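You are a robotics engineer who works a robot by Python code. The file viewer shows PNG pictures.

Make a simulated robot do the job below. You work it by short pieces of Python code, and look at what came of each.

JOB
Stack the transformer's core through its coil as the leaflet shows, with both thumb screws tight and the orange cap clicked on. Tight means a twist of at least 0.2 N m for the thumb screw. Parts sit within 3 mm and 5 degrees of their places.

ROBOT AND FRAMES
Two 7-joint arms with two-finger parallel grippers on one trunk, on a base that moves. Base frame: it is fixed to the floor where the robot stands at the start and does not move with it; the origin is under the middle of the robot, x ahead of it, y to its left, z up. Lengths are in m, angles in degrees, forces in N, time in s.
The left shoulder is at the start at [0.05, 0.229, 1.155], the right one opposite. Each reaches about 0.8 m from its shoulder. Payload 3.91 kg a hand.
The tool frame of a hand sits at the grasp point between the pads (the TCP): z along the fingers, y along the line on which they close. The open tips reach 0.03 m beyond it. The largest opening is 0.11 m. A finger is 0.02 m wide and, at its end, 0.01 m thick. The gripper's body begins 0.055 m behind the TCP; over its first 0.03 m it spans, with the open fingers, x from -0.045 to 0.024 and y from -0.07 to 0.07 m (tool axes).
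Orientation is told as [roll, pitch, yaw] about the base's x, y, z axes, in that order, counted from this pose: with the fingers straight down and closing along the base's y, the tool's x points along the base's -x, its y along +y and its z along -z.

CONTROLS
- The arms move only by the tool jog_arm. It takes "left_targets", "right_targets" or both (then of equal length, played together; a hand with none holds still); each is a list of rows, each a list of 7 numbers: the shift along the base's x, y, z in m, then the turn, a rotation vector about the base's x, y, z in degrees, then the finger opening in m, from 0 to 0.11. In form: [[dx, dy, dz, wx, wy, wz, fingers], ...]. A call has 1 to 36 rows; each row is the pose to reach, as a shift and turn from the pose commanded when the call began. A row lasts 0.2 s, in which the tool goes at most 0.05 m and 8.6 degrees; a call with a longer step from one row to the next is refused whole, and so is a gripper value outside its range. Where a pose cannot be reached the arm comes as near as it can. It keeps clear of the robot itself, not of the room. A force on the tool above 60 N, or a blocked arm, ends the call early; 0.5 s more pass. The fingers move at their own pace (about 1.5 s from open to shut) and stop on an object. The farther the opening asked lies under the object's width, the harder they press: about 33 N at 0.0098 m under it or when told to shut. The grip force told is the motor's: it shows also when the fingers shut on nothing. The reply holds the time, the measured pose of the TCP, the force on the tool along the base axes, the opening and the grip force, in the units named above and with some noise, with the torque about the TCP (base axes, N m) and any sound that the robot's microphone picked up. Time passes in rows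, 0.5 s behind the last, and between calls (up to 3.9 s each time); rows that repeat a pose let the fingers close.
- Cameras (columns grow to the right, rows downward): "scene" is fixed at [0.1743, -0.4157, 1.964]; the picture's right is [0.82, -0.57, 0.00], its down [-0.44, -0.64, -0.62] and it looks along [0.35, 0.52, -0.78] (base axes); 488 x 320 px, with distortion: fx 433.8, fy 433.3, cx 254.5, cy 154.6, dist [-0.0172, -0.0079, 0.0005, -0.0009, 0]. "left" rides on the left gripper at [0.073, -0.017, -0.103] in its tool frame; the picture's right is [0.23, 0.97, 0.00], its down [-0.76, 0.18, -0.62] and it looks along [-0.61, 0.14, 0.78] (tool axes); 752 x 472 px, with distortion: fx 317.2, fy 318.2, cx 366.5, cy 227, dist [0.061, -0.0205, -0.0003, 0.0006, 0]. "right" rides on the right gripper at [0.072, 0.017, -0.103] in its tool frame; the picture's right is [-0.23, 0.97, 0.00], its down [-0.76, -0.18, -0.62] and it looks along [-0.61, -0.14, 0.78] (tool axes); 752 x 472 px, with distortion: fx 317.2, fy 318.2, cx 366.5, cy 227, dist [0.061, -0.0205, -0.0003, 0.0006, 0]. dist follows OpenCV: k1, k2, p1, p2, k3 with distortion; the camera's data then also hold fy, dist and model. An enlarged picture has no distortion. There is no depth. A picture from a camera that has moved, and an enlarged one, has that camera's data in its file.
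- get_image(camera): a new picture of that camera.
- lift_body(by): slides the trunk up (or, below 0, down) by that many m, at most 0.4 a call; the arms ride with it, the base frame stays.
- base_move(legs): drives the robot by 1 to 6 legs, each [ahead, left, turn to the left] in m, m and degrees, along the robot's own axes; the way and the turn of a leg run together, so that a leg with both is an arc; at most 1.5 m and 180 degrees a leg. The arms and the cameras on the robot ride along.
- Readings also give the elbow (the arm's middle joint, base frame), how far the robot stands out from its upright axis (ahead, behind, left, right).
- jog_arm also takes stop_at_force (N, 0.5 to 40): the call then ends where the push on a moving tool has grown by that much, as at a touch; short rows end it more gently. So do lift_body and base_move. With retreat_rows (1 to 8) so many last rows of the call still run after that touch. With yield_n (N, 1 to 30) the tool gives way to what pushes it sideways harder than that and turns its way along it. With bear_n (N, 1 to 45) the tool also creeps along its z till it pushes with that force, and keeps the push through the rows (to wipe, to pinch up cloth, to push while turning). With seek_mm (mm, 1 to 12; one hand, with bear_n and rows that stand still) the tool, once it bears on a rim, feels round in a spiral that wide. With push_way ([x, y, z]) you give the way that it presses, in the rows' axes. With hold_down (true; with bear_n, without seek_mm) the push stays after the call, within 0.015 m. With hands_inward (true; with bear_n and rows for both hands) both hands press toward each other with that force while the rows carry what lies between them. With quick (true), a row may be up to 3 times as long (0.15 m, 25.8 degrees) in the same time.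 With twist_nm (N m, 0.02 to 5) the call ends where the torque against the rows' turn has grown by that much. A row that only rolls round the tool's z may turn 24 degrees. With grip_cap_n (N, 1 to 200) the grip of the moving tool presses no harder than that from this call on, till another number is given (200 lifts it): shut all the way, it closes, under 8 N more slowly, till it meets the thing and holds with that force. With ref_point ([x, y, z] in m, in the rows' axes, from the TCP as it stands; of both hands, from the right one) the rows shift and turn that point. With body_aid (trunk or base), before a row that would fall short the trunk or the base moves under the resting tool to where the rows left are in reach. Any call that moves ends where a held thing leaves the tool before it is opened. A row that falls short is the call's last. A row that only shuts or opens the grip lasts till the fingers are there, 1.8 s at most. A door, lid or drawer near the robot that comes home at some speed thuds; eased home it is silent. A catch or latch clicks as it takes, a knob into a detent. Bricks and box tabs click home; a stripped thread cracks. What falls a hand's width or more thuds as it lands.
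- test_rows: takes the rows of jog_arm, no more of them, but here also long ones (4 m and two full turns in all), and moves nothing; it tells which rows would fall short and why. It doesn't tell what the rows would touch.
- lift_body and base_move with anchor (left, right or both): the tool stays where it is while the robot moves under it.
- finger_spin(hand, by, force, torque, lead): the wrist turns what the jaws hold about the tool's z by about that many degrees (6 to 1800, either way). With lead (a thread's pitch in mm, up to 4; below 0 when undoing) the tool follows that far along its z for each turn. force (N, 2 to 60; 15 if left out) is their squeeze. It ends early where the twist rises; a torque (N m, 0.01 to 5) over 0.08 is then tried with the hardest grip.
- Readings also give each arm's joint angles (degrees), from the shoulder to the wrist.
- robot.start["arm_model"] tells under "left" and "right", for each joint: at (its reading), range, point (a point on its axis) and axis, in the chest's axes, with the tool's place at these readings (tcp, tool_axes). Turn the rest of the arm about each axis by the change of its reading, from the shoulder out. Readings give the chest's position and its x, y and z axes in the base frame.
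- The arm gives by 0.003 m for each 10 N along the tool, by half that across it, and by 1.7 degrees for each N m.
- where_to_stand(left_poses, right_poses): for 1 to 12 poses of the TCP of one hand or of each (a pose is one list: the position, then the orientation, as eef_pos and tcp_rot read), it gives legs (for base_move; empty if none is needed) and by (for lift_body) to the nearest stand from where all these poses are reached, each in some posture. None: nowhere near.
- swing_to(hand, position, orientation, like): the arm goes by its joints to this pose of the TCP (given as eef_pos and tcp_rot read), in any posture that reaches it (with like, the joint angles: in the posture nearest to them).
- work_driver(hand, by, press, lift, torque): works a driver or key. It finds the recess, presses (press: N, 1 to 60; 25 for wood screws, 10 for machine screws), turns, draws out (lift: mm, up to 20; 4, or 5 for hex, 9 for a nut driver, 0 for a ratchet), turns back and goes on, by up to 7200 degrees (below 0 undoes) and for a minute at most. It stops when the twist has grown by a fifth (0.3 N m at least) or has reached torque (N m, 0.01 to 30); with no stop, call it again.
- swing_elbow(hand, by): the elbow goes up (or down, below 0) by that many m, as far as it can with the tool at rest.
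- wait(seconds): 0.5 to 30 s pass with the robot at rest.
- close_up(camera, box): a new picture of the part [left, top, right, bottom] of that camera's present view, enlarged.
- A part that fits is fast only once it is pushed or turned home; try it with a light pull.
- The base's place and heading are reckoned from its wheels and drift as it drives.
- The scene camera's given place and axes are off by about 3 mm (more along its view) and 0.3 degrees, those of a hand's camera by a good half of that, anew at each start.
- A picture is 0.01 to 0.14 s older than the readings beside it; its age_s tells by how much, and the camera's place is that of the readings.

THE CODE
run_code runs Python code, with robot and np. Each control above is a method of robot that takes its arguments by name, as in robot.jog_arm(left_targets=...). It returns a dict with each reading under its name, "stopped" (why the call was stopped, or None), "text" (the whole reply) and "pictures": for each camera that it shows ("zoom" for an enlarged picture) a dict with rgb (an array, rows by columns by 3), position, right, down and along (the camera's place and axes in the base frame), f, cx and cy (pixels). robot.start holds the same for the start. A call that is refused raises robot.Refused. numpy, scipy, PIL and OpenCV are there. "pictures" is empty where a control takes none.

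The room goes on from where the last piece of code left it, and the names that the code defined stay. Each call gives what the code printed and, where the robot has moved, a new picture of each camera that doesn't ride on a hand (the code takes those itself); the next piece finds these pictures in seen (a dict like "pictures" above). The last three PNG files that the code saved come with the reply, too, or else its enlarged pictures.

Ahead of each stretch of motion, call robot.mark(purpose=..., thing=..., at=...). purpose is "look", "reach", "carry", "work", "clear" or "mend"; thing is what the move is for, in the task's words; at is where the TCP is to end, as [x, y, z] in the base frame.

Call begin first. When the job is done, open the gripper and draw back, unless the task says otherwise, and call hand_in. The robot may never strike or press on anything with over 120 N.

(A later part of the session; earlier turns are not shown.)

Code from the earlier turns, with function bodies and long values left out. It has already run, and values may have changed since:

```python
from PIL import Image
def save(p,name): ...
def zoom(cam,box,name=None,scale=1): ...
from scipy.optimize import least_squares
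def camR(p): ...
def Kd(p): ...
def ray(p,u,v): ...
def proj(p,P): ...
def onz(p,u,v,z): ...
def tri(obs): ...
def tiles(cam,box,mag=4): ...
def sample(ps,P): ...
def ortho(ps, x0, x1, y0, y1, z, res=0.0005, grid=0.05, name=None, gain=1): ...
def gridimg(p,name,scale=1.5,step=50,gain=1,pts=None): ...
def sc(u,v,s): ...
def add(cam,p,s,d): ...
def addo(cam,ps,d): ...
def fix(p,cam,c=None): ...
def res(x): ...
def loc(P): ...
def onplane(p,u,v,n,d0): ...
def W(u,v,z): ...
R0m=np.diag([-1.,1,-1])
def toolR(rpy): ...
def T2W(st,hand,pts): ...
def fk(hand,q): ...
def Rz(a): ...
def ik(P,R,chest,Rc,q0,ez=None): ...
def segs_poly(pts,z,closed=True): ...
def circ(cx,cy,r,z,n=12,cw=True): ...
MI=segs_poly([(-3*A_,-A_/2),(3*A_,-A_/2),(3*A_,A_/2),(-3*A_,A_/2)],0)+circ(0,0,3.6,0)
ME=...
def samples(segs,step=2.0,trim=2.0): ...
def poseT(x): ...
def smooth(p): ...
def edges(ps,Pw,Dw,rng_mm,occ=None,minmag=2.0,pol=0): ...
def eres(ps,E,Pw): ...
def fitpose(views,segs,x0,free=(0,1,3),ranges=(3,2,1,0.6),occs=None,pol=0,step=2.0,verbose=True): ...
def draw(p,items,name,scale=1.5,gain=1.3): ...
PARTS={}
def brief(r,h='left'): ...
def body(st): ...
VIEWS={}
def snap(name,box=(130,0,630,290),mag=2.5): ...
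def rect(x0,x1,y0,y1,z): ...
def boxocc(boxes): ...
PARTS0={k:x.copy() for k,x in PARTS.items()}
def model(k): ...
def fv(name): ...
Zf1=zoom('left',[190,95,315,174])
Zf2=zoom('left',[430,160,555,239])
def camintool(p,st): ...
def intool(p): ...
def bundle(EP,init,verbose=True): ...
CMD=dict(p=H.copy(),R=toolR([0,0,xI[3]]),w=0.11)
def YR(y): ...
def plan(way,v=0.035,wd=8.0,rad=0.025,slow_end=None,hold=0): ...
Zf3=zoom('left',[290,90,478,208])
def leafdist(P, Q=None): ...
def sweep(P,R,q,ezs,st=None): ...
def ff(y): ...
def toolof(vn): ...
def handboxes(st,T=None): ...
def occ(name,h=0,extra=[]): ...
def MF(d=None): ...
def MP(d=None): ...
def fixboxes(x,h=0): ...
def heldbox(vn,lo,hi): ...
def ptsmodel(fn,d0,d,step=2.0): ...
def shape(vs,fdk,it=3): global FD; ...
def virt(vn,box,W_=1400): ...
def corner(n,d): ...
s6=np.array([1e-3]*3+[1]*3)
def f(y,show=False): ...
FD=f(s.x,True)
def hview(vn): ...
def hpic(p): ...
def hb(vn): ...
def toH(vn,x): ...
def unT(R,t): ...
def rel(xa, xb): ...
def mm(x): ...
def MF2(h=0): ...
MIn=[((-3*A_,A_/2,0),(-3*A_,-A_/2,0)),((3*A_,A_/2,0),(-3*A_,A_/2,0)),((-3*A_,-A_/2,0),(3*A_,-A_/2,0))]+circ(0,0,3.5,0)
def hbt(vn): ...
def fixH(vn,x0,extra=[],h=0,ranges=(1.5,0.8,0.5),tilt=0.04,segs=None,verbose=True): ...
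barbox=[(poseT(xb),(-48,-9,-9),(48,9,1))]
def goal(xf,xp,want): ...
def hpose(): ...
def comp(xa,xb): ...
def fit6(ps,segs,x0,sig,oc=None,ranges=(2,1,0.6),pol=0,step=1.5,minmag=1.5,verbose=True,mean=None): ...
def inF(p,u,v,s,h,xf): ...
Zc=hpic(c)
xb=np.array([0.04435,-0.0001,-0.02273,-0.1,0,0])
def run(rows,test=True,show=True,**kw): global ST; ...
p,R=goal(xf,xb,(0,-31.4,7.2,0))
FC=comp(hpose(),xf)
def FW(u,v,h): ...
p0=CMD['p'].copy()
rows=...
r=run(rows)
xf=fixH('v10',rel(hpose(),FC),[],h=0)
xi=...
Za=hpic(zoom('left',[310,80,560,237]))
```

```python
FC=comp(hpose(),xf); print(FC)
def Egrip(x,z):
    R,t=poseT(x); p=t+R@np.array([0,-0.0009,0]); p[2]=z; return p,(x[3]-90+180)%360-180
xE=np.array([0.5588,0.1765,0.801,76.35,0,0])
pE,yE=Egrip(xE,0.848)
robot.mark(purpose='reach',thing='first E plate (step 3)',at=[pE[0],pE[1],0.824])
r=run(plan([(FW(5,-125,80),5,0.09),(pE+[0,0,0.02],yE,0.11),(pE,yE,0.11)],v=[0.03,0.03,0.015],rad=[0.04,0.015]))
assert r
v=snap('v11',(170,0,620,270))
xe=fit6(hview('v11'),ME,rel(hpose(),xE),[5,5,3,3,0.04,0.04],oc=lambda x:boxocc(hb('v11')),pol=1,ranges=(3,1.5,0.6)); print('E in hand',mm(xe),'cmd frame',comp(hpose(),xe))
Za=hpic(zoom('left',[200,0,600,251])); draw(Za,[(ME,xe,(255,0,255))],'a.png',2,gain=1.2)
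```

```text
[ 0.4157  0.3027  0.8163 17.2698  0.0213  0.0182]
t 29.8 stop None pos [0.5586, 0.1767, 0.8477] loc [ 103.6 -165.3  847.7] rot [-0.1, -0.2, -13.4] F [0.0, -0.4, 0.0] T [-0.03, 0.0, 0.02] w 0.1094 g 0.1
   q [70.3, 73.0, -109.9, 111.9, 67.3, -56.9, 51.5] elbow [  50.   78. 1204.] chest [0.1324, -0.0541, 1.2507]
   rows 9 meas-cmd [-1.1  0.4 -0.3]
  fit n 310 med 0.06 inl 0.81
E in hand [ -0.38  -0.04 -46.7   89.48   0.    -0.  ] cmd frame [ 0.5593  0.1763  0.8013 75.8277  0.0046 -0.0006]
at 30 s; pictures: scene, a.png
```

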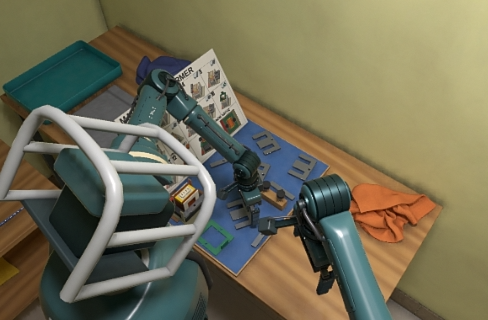

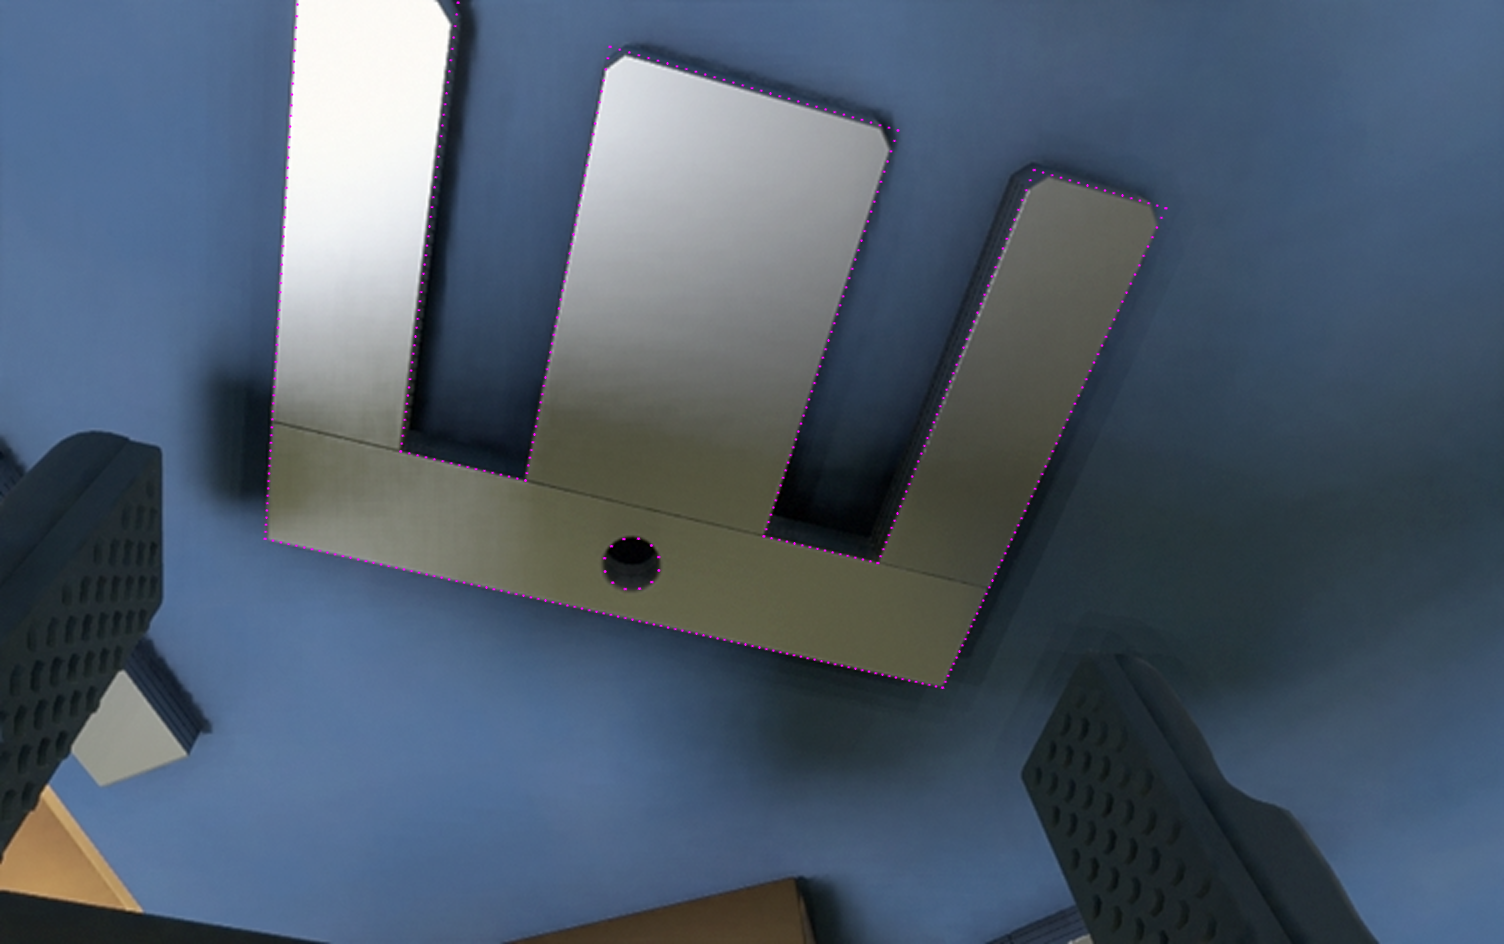

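```python
ED=dict(w=47.25,bk=-7.875,rt=7.875,tip=54.5,oi=31.9,c=15.75)
def MEf(d):
    w,bk,rt,tp,oi,c=[d[k] for k in ('w','bk','rt','tip','oi','c')]
    m=segs_poly([(-w,bk),(w,bk),(w,tp),(oi,tp),(oi,rt),(c,rt),(c,tp),(-c,tp),(-c,rt),(-oi,rt),(-oi,tp),(-w,tp)],0)
    return m+circ(0,0,3.5,0)
ps=hview('v11'); P,D=samples(MEf(ED),2.0); R,t=poseT(xe); E=edges(ps,P@R.T+t,D@R.T,0.8,boxocc(hb('v11')),pol=1); ks=['bk','rt','tip','oi','c']
def f(y):
    d={**ED,**{k:ED[k]+y[i] for i,k in enumerate(ks)}}; x=xe.copy(); x[:4]+=y[5:]*s6[:4]; R,t=poseT(x); return eres(ps,E,ptsmodel(MEf,ED,d)@R.T+t)
s=least_squares(f,np.zeros(9),loss='cauchy',f_scale=0.1); ED={**ED,**{k:float(ED[k]+s.x[i]) for i,k in enumerate(ks)}}; xe[:4]+=s.x[5:]*s6[:4]; print(ED,mm(xe),np.median(np.abs(s.fun)))
ME=MEf(ED)
def togrip(xp,want):
    """command so that a lying part (xp in the hand now) comes to want (mm, deg) in the hand"""
    Rh=CMD['R']@R0m; dy=(xp[3]-want[3]+180)%360-180
    return CMD['p']+Rh@(xp[:3]-Rz(dy)@np.array(want[:3])/1000),Rz(dy)@CMD['R']
p,R=togrip(xe,(-0.9,0,-22.7,90)); print((p-CMD['p'])*1000)
rows=plan([(p,R,0.108)],v=0.007); rows+=[rows[-1][:6]+[0.08]]*2
robot.mark(purpose='reach',thing='first E plate (step 3)',at=list(p))
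r=run(rows,grip_cap_n=200)
v=snap('v12',(170,0,620,270))
xe=fit6(hview('v12'),ME,[-0.0009,0,-0.0227,90],[3,3,3,3,0.04,0.04],oc=lambda x:boxocc(hb('v12')),pol=1,ranges=(2,1,0.6)); print('E in hand',mm(xe))
```

```text
{'w': 47.25, 'bk': -8.150231315308067, 'rt': 7.527891179155942, 'tip': 54.471677881674864, 'oi': 31.69066839362728, 'c': 15.674245388382195} [ -0.7   -0.05 -46.69  89.54   0.    -0.  ] 0.03772445486342009
[  0.1792  -0.098  -23.9875]
t 31.9 stop None pos [0.5598, 0.1768, 0.8246] loc [ 104.7 -165.5  824.6] rot [-0.3, -0.1, -14.5] F [0.3, -1.4, 0.6] T [0.12, -0.04, 0.02] w 0.096 g 33.2
   q [67.5, 70.5, -110.5, 108.3, 66.0, -53.7, 50.9] elbow [  56.   69. 1195.] chest [0.1324, -0.0542, 1.2507]
   rows 7 meas-cmd [-0.   0.6  0.6]
  fit n 316 med 0.05 inl 0.98
E in hand [ -1.41  -0.16 -23.07  90.58   0.    -0.  ]
at 32 s; pictures: scene, 184_zoom.png, 185_zoom.png, 186_zoom.png
```

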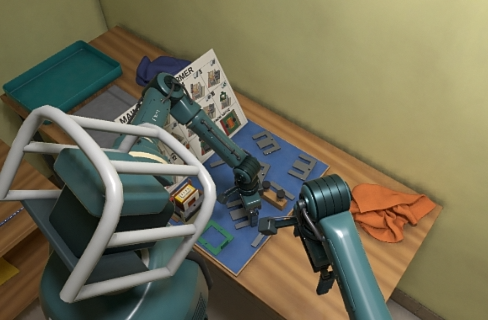

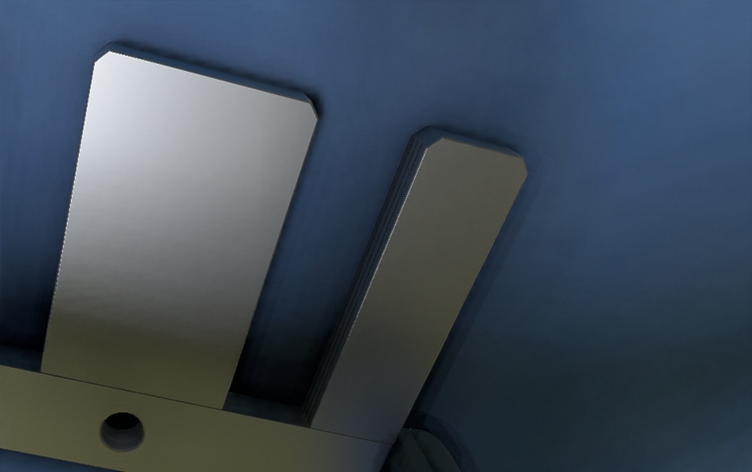

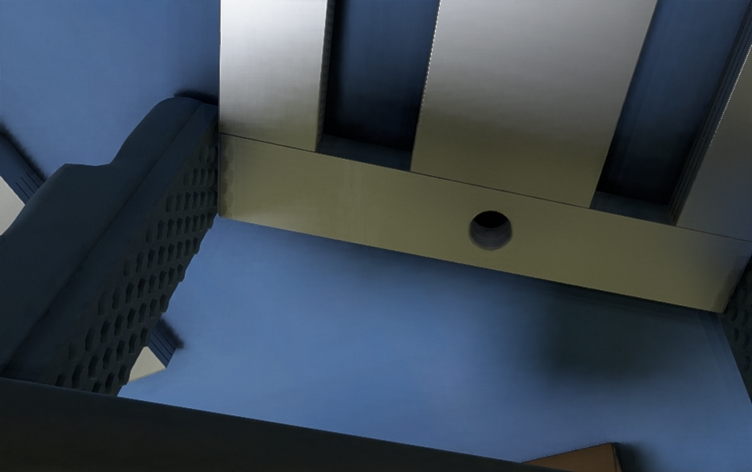

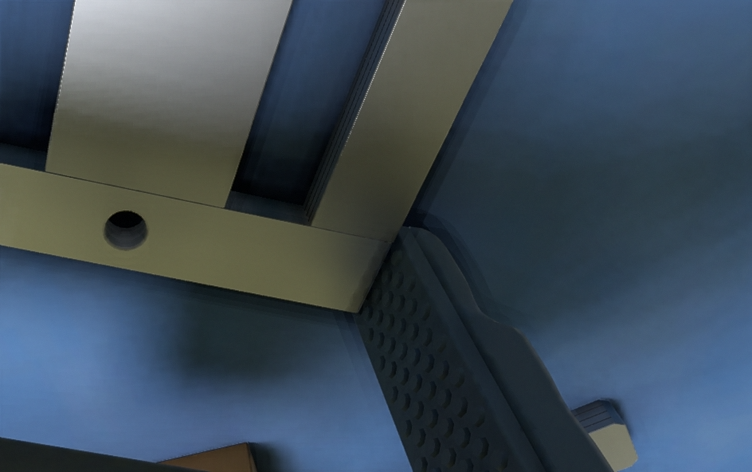

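```python
ST=robot.wait(seconds=0.5); brief(ST)
v=snap('v12',(170,0,620,270))
xe=fit6(hview('v12'),ME,xe,[3,3,3,3,0.3,0.3],oc=lambda x:boxocc(hb('v12')),pol=1,ranges=(1,0.6)); print('E in hand',mm(xe))
a=zoom('left',[215,100,340,179]); b=zoom('left',[430,150,555,229])
Image.fromarray((255*(np.hstack([a['rgb'],b['rgb']])/255.)**.5).astype(np.uint8)).save('a.png')
```

```text
t 32.4 stop None pos [0.5599, 0.1769, 0.8246] loc [ 104.9 -165.5  824.6] rot [-0.3, -0.1, -14.4] F [-0.7, -0.3, 0.4] T [-0.01, 0.07, 0.0] w 0.096 g 33.5
   q [67.5, 70.5, -110.5, 108.3, 66.0, -53.7, 50.9] elbow [  56.   69. 1195.] chest [0.1324, -0.0542, 1.2507]
  fit n 316 med 0.05 inl 0.98
E in hand [ -1.4   -0.17 -23.08  90.6    0.05  -0.07]
at 32 s; pictures: scene, a.png
```

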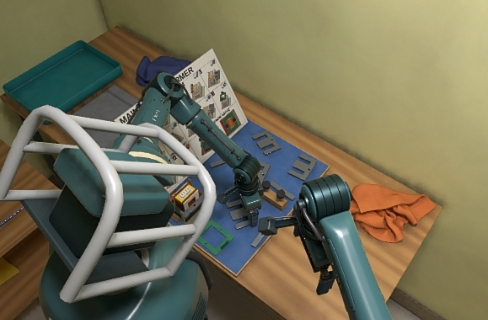

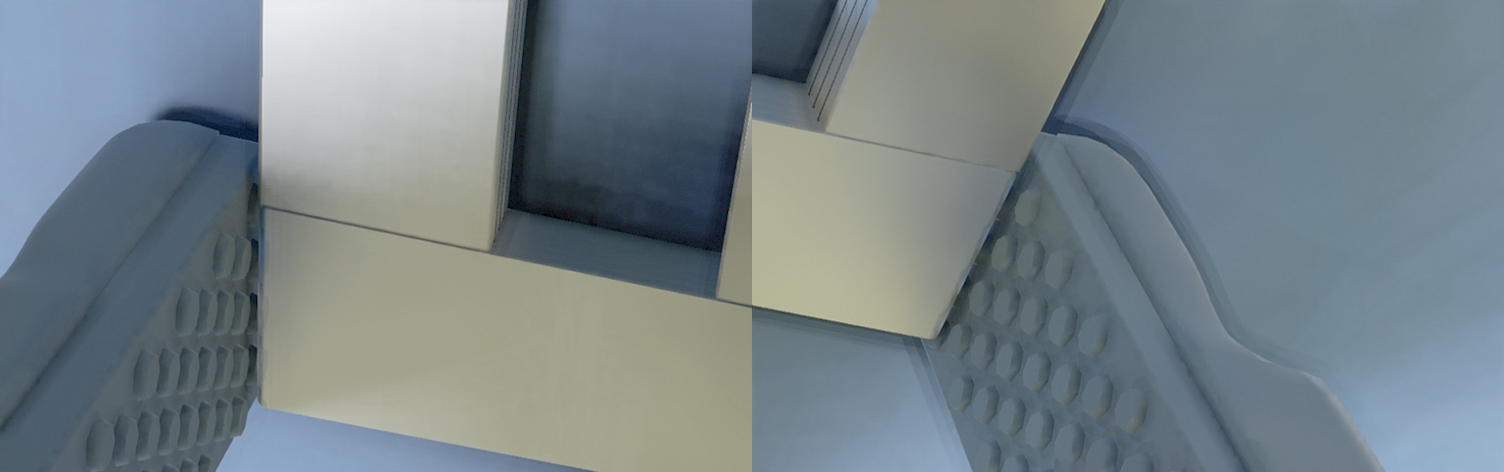

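```python
def tcpfor(xp,want,FCx=None):
    """TCP pose for a held part (xp in the hand) to stand at want (mm, deg) in the fixture"""
    f=FC if FCx is None else FCx; yaw=f[3]+want[3]-xp[3]; Rf,tf=poseT(f[:4])
    return tf+Rf@np.array(want[:3])/1000-Rz(yaw)@xp[:3],yaw
pH,yH=tcpfor(xe,(0,81.5,60,180)); print(pH,yH)
p0=CMD['p'].copy(); y0=hpose()[3]
way=[(p0+[0,0,0.055],y0,0.08),(FW(60,-100,100),y0+55,0.08),(FW(5,20,100),yH-5,0.08),(FW(0,75,97),yH,0.08),(pH,yH,0.08)]
rows=plan(way,v=[0.02,0.025,0.025,0.025,0.01],wd=8,rad=[0.025,0.04,0.03,0.006])
robot.mark(purpose='carry',thing='first E plate into the coil from the red side (step 3)',at=list(FW(0,48,31)))
r=run(rows)
assert r
v=snap('v13',(130,0,660,290))
xe=fit6(hview('v13'),ME,xe,[3,3,3,3,1,3],oc=lambda x:boxocc(hb('v13')),pol=0,ranges=(1.5,0.8,0.5)); print('E in hand',mm(xe))
Za=hpic(zoom('left',[190,0,610,264])); draw(Za,[(ME,xe,(0,255,255)),(MF(),rel(hpose(),FC),(255,0,255)),(MP(),rel(hpose(),FC),(255,255,0))],'a.png',2,gain=1.3)
```

```text
[0.391  0.3818 0.8994] 106.67094742774377
t 34.3 stop stopped in row 8 (left hand): the held thing left the tool; the commanded pose is now the measured one pos [0.5379, 0.1951, 0.8935] loc [  89.3 -141.5  893.5] rot [0.0, -0.2, 6.6] F [0.3, 0.8, 0.4] T [0.04, 0.02, 0.0] w 0.0795 g 0.1
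   q [70.7, 82.4, -104.4, 121.2, 68.6, -63.1, 68.9] elbow [  23.  117. 1225.] chest [0.1326, -0.0542, 1.2507]
   rows 22 meas-cmd [-0.   0.2  0.2]
  fit n 34 med 0.36 inl 0.35
E in hand [ -1.97  -0.99 -22.49  89.88   0.17  -0.67]
at 34 s; pictures: scene, a.png
```

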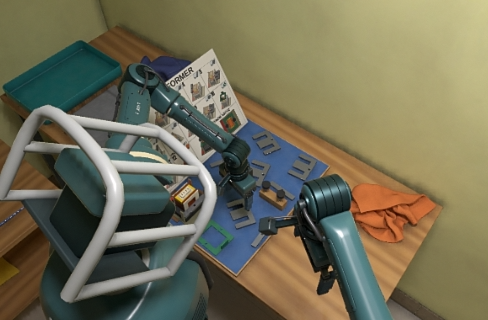

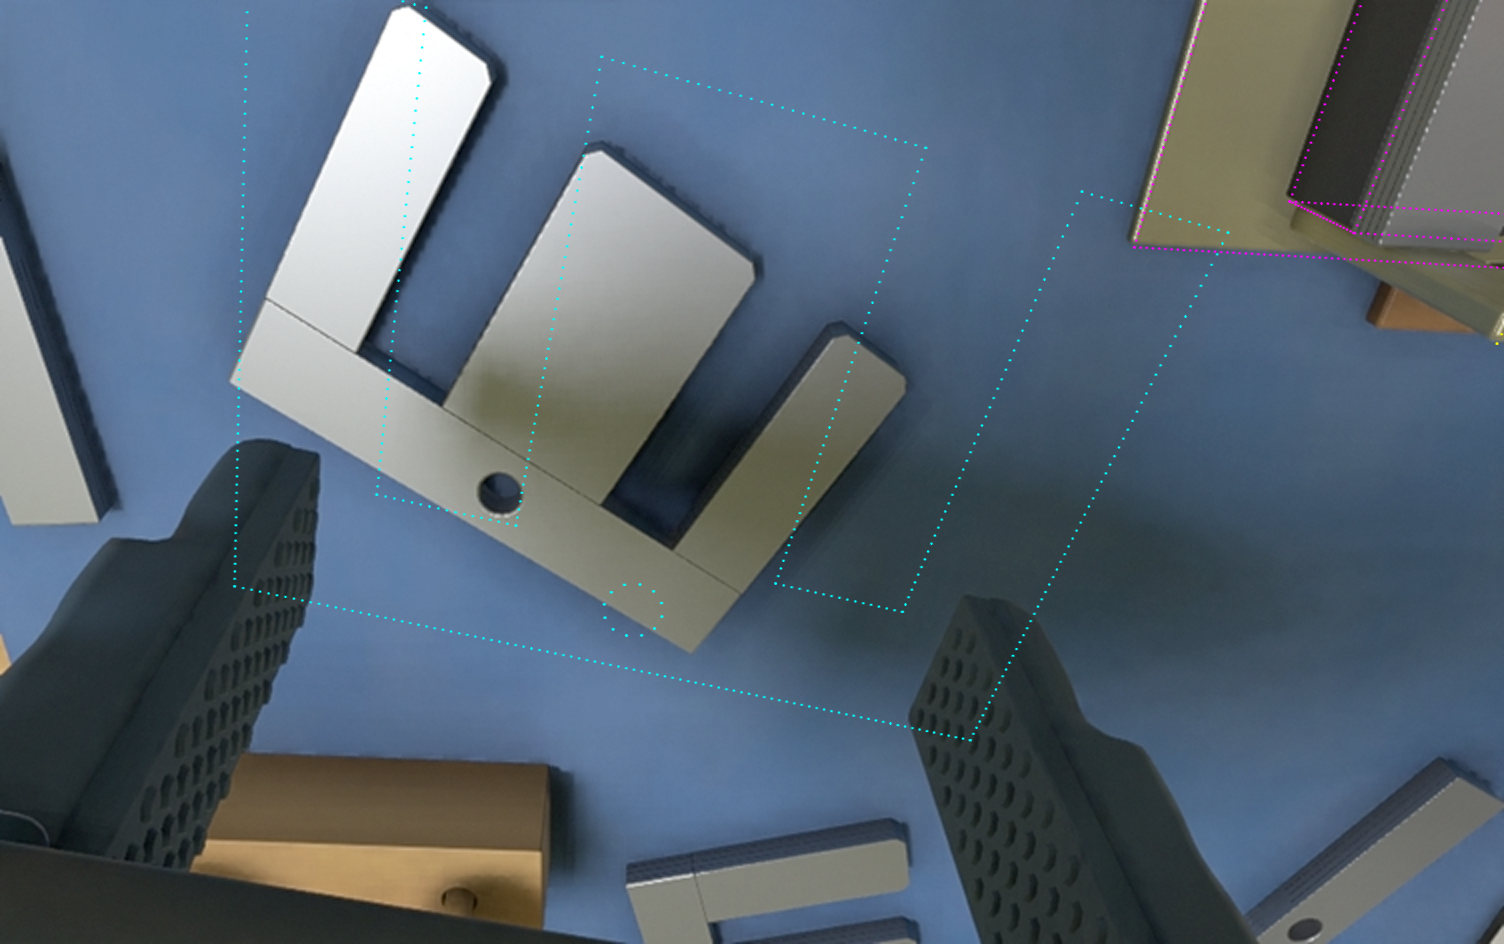

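```python
print(r['text'][-400:])
xE12=comp(np.array([0.5599,0.1762,0.8240,-14.11,0,0]),np.array([-0.0014,-0.00017,-0.02308,90.6,0,0]))
x13=fit6(hview('v13'),ME,rel(hpose(),xE12),[8,8,3,5,0.04,0.04],oc=lambda x:boxocc(hb('v13')),pol=1,ranges=(5,3,1.5,0.6)); print(mm(x13),comp(hpose(),x13),xE12)
Rt,pt=toolof('v13'); print('by camera pose',comp(unT(Rt@R0m,pt),x13))
Rt,pt=toolof('v12'); print('before, by camera pose',comp(unT(Rt@R0m,pt),np.array([-0.0014,-0.00017,-0.02308,90.6,0,0])))
Za=hpic(zoom('left',[190,0,610,264])); draw(Za,[(ME,x13,(0,255,255))],'a.png',1.5,gain=1.3)
b=virt('v12',(170,80,620,260),1500); gridimg(b,'b.png',1,gain=2)
```

```text
out the tool's z of: [240.0, -100.0]
trunk travel left (down, up): [-0.47, 0.033]
robot x, y, heading: [0.1339, -0.0539, -18.0]
stands out: [0.41, 0.295, 0.597, 0.368]
chest position: [0.1326, -0.0542, 1.2507]
chest axes: [[0.9503, -0.3113, -0.0001], [0.3113, 0.9503, 0.0], [0.0001, -0.0001, 1.0]]
stopped in row 8 (left hand): the held thing left the tool; the commanded pose is now the measured one
  fit n 322 med 0.04 inl 0.95
[ 18.01 -20.36 -92.08  69.51  -0.     0.  ] [ 0.5583  0.1769  0.8012 76.4942 -0.0015  0.0022] [ 0.5585  0.1764  0.8009 76.49    0.      0.    ]
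by camera pose [ 0.56    0.1753  0.8019 76.1231 -0.1832 -0.0616]
before, by camera pose [ 0.5596  0.1759  0.8016 76.2996 -0.159   0.3052]
at 34 s; pictures: a.png, b.png
```

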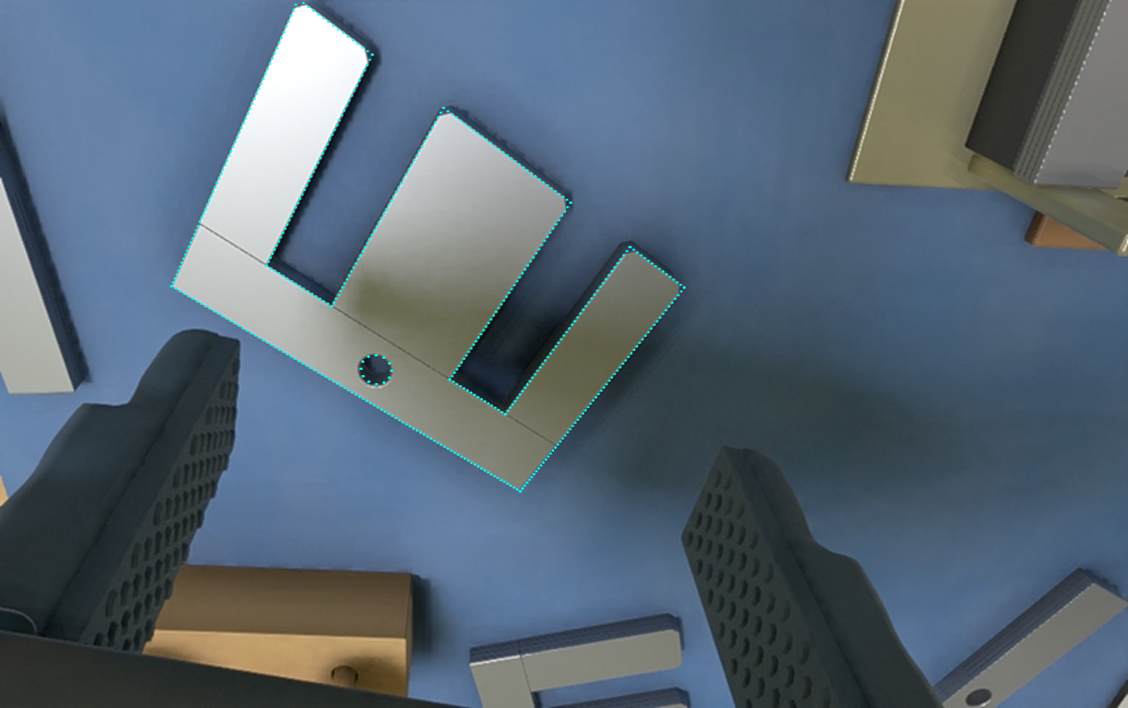

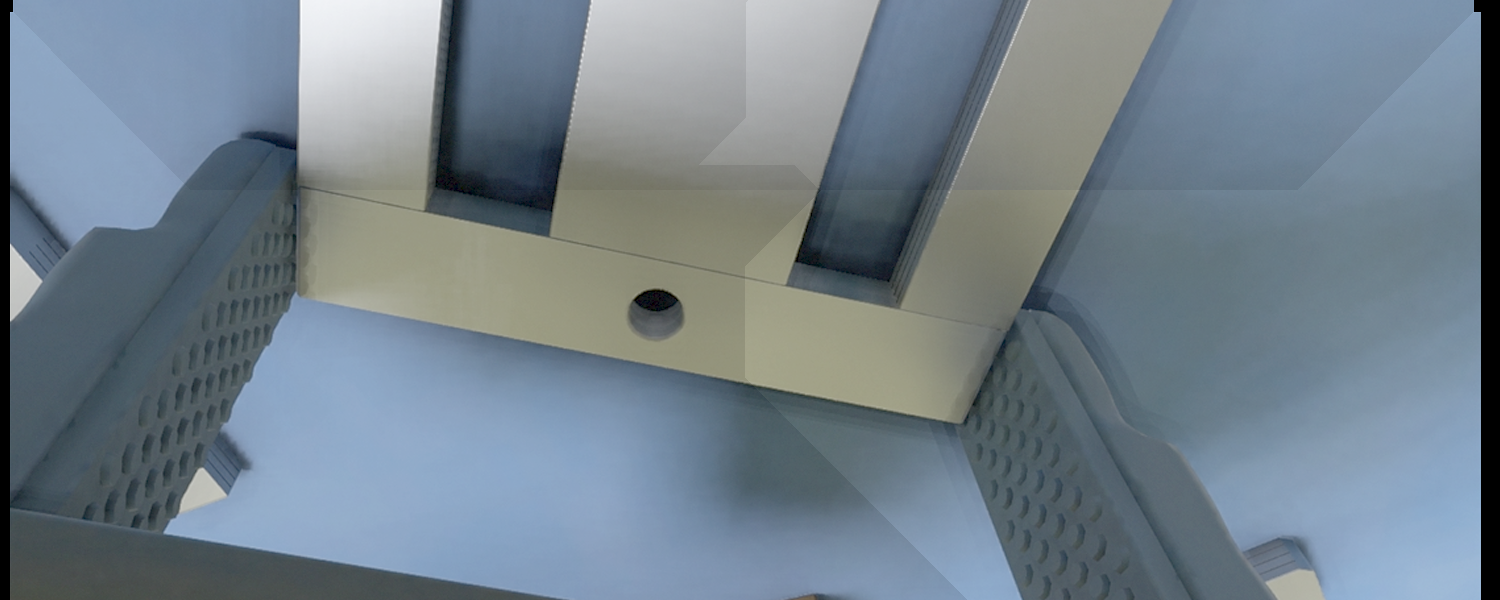

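```python
a12=virt('v12',(215,100,340,179),1128); b12=virt('v12',(430,150,555,229),1128)
gridimg(a12,'a.png',1,gain=2.2); gridimg(b12,'b.png',1,gain=2.2)
for nm,w,pl,ql,pr,qr in [('110',110,Zf1,sc(393,208,1.5),Zf2,sc(587,140,1.5)),('32',32.4,Zf3,sc(296,388,2),Zf3,sc(1000,543,2)),('96',96,a,(218,130),None,None)]:
    A=onz(hpic(pl),*ql,-0.03)*1000; print(nm,A,A[1]+w/2, (onz(hpic(pr),*qr,-0.03)*1000,onz(hpic(pr),*qr,-0.03)[1]*1000-w/2) if pr else '')
A=onz(Zc,*sc(313,215,2),-0.03)*1000;B=onz(Zc,*sc(930,350,2),-0.03)*1000; print('15.3',A,A[1]+7.65,B,B[1]-7.65)
```

```text
110 [ -9.8786 -59.1045 -30.    ] -4.10453136632124 (array([-10.0591,  59.3161, -30.    ]), np.float64(4.316069851362727))
32 [-10.0536 -20.1252 -30.    ] -3.925154977952083 (array([-10.0325,  20.1782, -30.    ]), np.float64(3.978162716201343))
96 [-10.0793 -52.0581 -30.    ] -4.058084548123972 
15.3 [-10.0567 -11.6753 -30.    ] -4.025320402161338 [-10.0775  11.909  -30.    ] 4.2590073932974395
at 34 s; pictures: a.png, b.png
```

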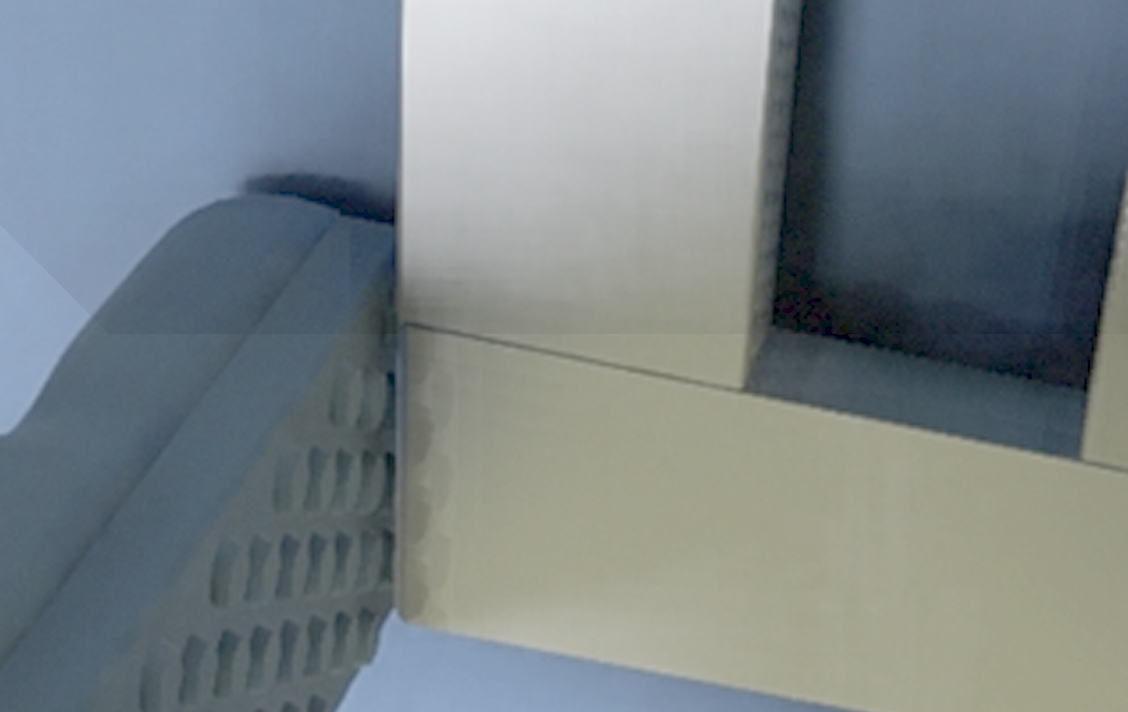

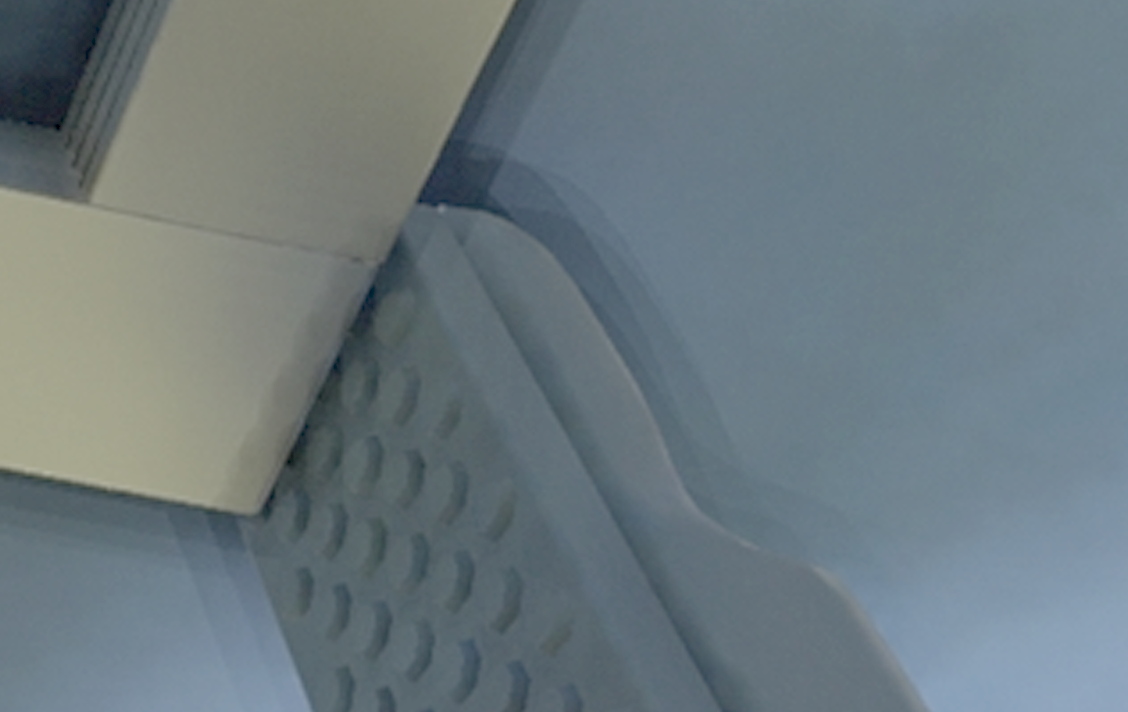

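```python
for vn,k,x0 in [('v1','E1',PARTS['E1']),('v1','E2',PARTS['E2']),('v1','E3',PARTS['E3']),('L0','E3',PARTS0['E3']),('L0','E4',PARTS0['E4']),('v2','E4',xE12),('v13','E4',xE12),('v11','E4',xE12),('v12','E4',xE12)]:
    ps=fv(vn); x0=np.array(x0); x0[2]=0.802
    oc=boxocc(handboxes(VIEWS[vn]['st']))
    y=fit6(ps,ME,x0,[20,20,20,5,0.01,0.01],oc=lambda x:oc,pol=1,ranges=(4,2,1,0.6),verbose=False)
    print(vn,k,y[:4],'cam z',ps[0]['position'][2],'dist',ps[0]['position'][2]-y[2])
# widths of the held bar and of the plate in the hand's frame, top face and silhouettes
ps=hview('v4'); 
for nm,ps,segs,x in [('I',hview('v4'),[MIn[1],MIn[2]],[0.0436,0,-0.0216,0,0,0])]:
    P,D=samples(segs,3); R,t=poseT(x); E=edges(ps,P@R.T+t,D@R.T,1,boxocc(hb('v4')),pol=1); print(np.round(eres(ps,E,P@R.T+t),2))
```

```text
v1 E1 [ 0.7901  0.3655  0.8063 84.0986] cam z 1.3243660732520903 dist 0.5180692714669038
v1 E2 [ 0.814   0.1912  0.8068 24.5846] cam z 1.3243660732520903 dist 0.5175407450151874
v1 E3 [ 0.6768  0.2595  0.8057 32.7636] cam z 1.3243660732520903 dist 0.5186174556964247
L0 E3 [ 0.6698  0.2652  0.8056 33.4197] cam z 1.2258604815988403 dist 0.4202691373777532
L0 E4 [ 0.5533  0.18    0.806  76.9368] cam z 1.2258604815988403 dist 0.4198119268490863
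v2 E4 [ 0.5582  0.1768  0.8015 76.3928] cam z 1.0117655876658362 dist 0.2102513098739368
v13 E4 [ 0.56    0.1753  0.8019 76.1005] cam z 0.9964731745911672 dist 0.19457573798145655
v11 E4 [ 0.5586  0.1751  0.802  76.1875] cam z 0.9511805382789774 dist 0.14913771530190245
v12 E4 [ 0.5596  0.1759  0.8016 76.377 ] cam z 0.92736666502065 dist 0.1257664047964384
[-0.07 -0.07 -0.05 -0.07 -0.05 -0.05 -0.04 -0.01 -0.05 -0.05 -0.02  0.17  0.15  0.15  0.16  0.18  0.19  0.18  0.13  0.15  0.1   0.14  0.08  0.08
  0.03  0.02 -0.06 -0.02 -0.03 -0.04]
at 34 s; pictures: none, as the robot has not moved
```

```python
k=16/15.75; A_=16.
FD={n:float(x*k) for n,x in FD.items()}; FD.update(pu0=49.45,pu1=52.65,pv0=26.5,pv1=37.8,hr=3.5)
ED=dict(w=47.95,bk=-7.98,rt=7.95,tip=55.6,oi=32.2,c=15.93); ME=MEf(ED)
MI=segs_poly([(-47.8,-7.95),(47.8,-7.95),(47.8,7.95),(-47.8,7.95)],0)+circ(0,0,3.5,0)
def fixboxes(x,h=0):
    T=poseT(x); b=[(T,(-31.2,-23,-20),(31.2,23,48)),(T,(-20,-9,47),(20,9,55)),(T,(-47.6,-39.6,-21),(47.6,39.6,h-0.3))]
    for su in (-1,1):
        for sv in (-1,1):
            u0,u1=sorted((su*48.9,su*53.2)); v0,v1=sorted((sv*26,sv*38.4)); b.append((T,(u0,v0,-21),(u1,v1,36.7)))
    return b
camH=hview('v10')[0]['position']
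def rescale(x): x=np.array(x,float); x[:3]=camH+(x[:3]-camH)*k; return x
h10=np.array([*FC]); xf10=np.array([0.04027,0.05241,-0.07751,-0.04,0,0]); Rh,th=poseT(FC[:4]); 
H10=comp(np.r_[FC[:4],0,0],rel(xf10,np.zeros(6)))
xf=fixH('v10',rescale(xf10),[]); FC=comp(H10,xf); print(mm(xf),FC)
xi=fit6(hview('v10'),MI,comp(xf,np.array([0,-0.0317,0.008,0,0,0])),[2,2,2,2,0.01,0.01],oc=lambda x:boxocc(hb('v10')+fixboxes(xf)),pol=1,ranges=(1,0.6)); print('bar',mm(rel(xf,xi)))
CMD['R']=toolR([0,0,ST['left_tcp_rot'][2]])@np.eye(3); print('rot now',ST['left_tcp_rot'])
x13=fit6(hview('v13'),ME,rescale(x13),[8,8,5,5,0.04,0.04],oc=lambda x:boxocc(hb('v13')),pol=1,ranges=(1.5,0.6)); print(mm(x13))
p,R=togrip(x13,(19.5,0,-42,90))
robot.mark(purpose='mend',thing='first E plate, taken anew by its middle leg',at=[p[0],p[1],0.823])
r=run(plan([(p+[0,0,0.015],R,0.04),(p,R,0.038)],v=[0.02,0.01],rad=0.01)); assert r
v=snap('v14',(170,0,620,290))
xe=fit6(hview('v14'),ME,[0.0195,0,-0.042,90],[3,3,3,3,0.3,0.3],oc=lambda x:boxocc(hb('v14')),pol=1,ranges=(2,1,0.6)); print('E in hand',mm(xe))
Za=hpic(zoom('left',[200,20,600,271])); draw(Za,[(ME,xe,(255,0,255))],'a.png',2,gain=1.3)
```

```text
fit n 588 med 0.14 inl 0.76
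[ 42.02  53.51 -80.39  -0.05   0.01   0.01] [ 0.4171  0.3042  0.8134 17.2587  0.0124  0.0067]
  fit n 115 med 0.06 inl 0.79
bar [ -0.25 -31.88   8.92  -0.19   0.    -0.  ]
rot now [0.0, -0.2, 6.6]
  fit n 327 med 0.04 inl 0.93
[ 19.62 -20.52 -95.05  69.51  -0.     0.  ]
t 36.0 stop None pos [0.5396, 0.1816, 0.8393] loc [  86.9 -154.9  839.3] rot [-0.1, 0.1, -13.8] F [-0.8, 0.0, -0.5] T [-0.01, -0.04, -0.03] w 0.0382 g 0.0
   q [65.2, 74.7, -107.0, 114.1, 64.0, -56.6, 52.7] elbow [  45.   88. 1202.] chest [0.1324, -0.0542, 1.2507]
   rows 6 meas-cmd [-1.2  0.1 -1. ]
  fit n 238 med 0.05 inl 0.94
E in hand [ 21.01   0.14 -41.19  89.86  -0.01  -0.07]
at 36 s; pictures: scene, a.png
```

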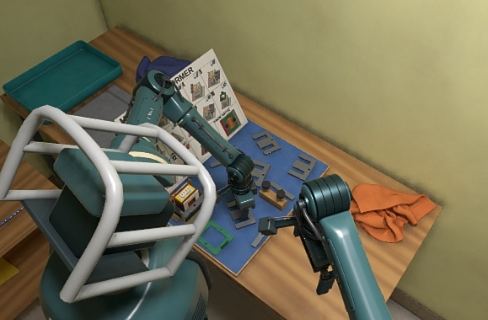

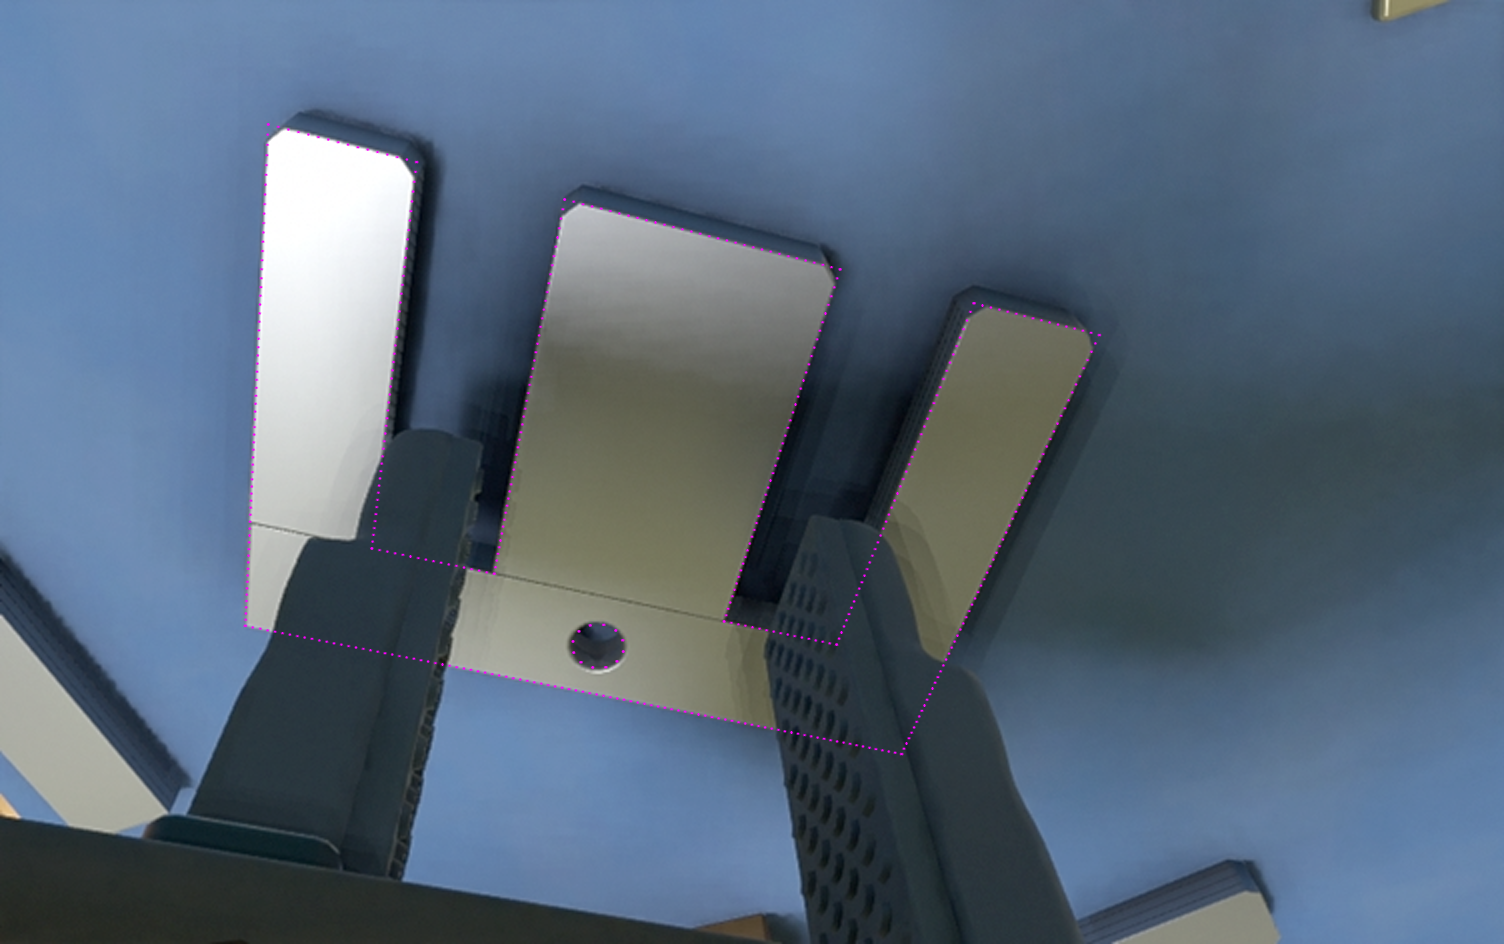

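```python
p,R=togrip(xe,(19.5,0,-22.0,90)); p1=p.copy(); p1[2]=CMD['p'][2]-0.006; p2=p+[0,0,0.004]
r=run(plan([(p1,R,0.038),(p2,R,0.038),(p,R,0.038)],v=[0.004,0.004,0.001],rad=0),stop_at_force=3); assert r
v=snap('v15',(170,0,620,290))
xe=fit6(hview('v15'),ME,[0.0195,0,-0.0235,90],[3,3,3,3,0.3,0.3],oc=lambda x:boxocc(hb('v15')),pol=1,ranges=(2,1,0.6)); print('E in hand',mm(xe))
rows=[[0,0,0,0,0,0,0.0]]+[[0,0,z,0,0,0,0.0] for z in (0,0.002,0.005,0.008,0.008,0.008)]
r=run(rows); assert r
v=snap('v16',(170,0,620,290))
xe=fit6(hview('v16'),ME,xe,[3,3,3,3,2,5],oc=lambda x:boxocc(hb('v16')),pol=1,ranges=(4,2,1,0.6)); print('E in hand',mm(xe))
Za=hpic(zoom('left',[200,20,600,271])); draw(Za,[(ME,xe,(255,0,255))],'a.png',1.6,gain=1.3)
```

```text
t 38.0 stop None pos [0.5422, 0.1827, 0.8213] loc [  89.7 -154.6  821.3] rot [0.0, 0.1, -13.8] F [0.4, -0.1, 1.7] T [0.04, -0.03, 0.03] w 0.0382 g 0.1
   q [63.1, 72.6, -107.5, 111.2, 62.9, -54.2, 53.1] elbow [  48.   81. 1194.] chest [0.1323, -0.0543, 1.2508]
   rows 9 meas-cmd [-0.1  1.4  0.2]
  fit n 237 med 0.05 inl 0.95
E in hand [ 19.51  -0.23 -23.15  89.87   0.    -0.07]
t 39.8 stop None pos [0.5421, 0.182, 0.8291] loc [  89.4 -155.3  829.1] rot [0.0, 0.1, -14.0] F [0.7, -0.3, -3.0] T [0.03, -0.02, -0.01] w 0.0315 g 33.1
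   q [63.7, 73.5, -106.9, 112.4, 63.3, -55.3, 52.6] elbow [  48.   83. 1196.] chest [0.1326, -0.0541, 1.2507]
   rows 7 meas-cmd [-0.2  0.7  0. ]
  fit n 227 med 0.05 inl 0.94
E in hand [ 19.36   0.2  -23.24  90.33   0.08  -0.16]
at 40 s; pictures: scene, a.png
```

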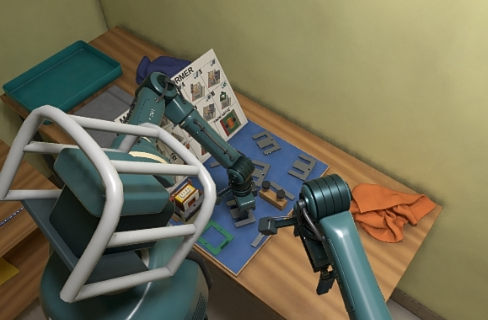

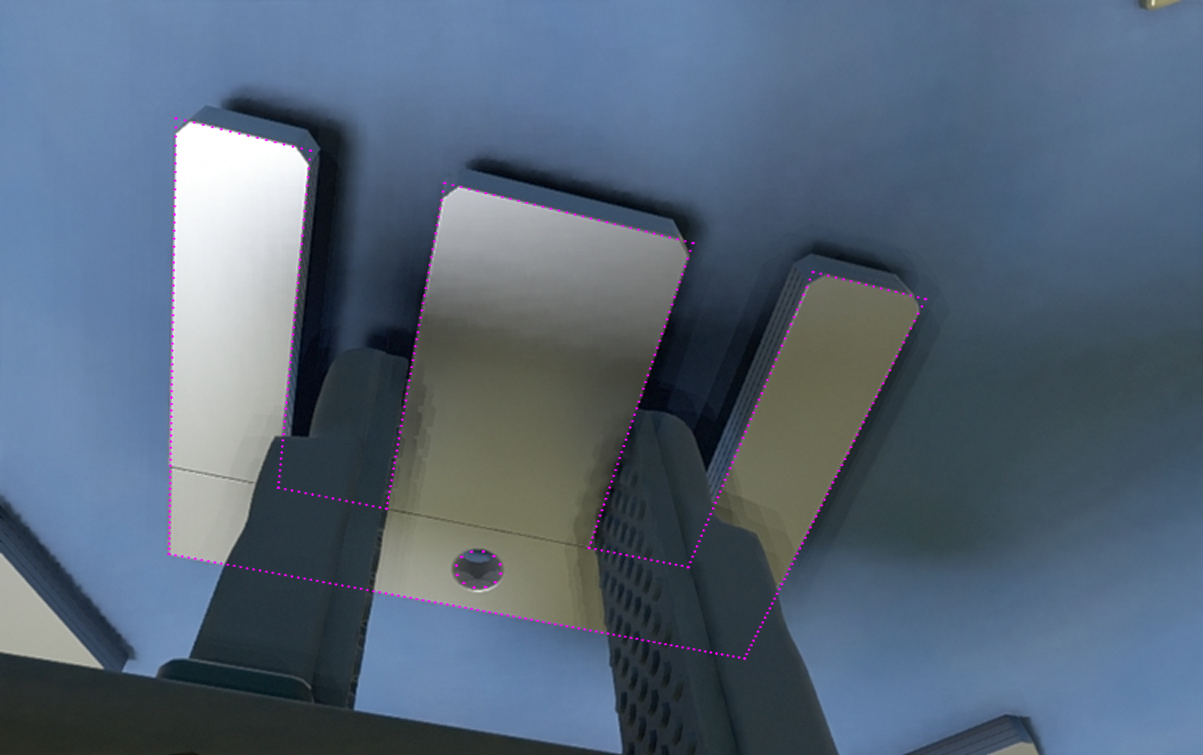

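```python
pH,yH=tcpfor(xe,(0,83,61,180)); print(pH,yH)
p0=CMD['p'].copy(); y0=hpose()[3]
way=[(p0+[0,0,0.05],y0,0.),(FW(55,-95,102),y0+55,0.),(FW(3,10,102),yH-5,0.),(FW(0,60,100),yH,0.),(pH,yH,0.)]
rows=plan(way,v=[0.02,0.025,0.025,0.025,0.008],wd=8,rad=[0.025,0.04,0.03,0.006])
robot.mark(purpose='carry',thing='first E plate into the coil from the red side (step 3)',at=list(FW(0,35,31)))
r=run(rows)
assert r
v=snap('v17',(130,0,660,290))
xe=fit6(hview('v17'),ME,xe,[3,3,3,3,1,3],oc=lambda x:boxocc(hb('v17')),pol=0,ranges=(0.8,0.5)); print('E in hand',mm(xe))
Za=hpic(zoom('left',[190,0,610,264])); draw(Za,[(ME,xe,(0,255,255)),(MF(),rel(hpose(),FC),(255,0,255)),(MP(),rel(hpose(),FC),(255,255,0))],'a.png',2,gain=1.3)
```

```text
[0.3983 0.365  0.8977] 106.9335175955207
t 44.5 stop None pos [0.3977, 0.3655, 0.8979] loc [  6.6  63.1 897.9] rot [-0.2, 0.0, 106.9] F [-1.3, -0.3, -3.1] T [0.05, 0.0, -0.01] w 0.0315 g 33.2
   q [69.6, 122.3, -118.4, 126.8, 68.0, -47.4, 135.4] elbow [-158.  205. 1298.] chest [0.1321, -0.0532, 1.2523]
   rows 22 meas-cmd [-0.6  0.5  0.2]
  fit n 226 med 0.04 inl 0.93
E in hand [ 19.3    0.08 -23.15  90.18   0.03   0.14]
at 45 s; pictures: scene, a.png
```

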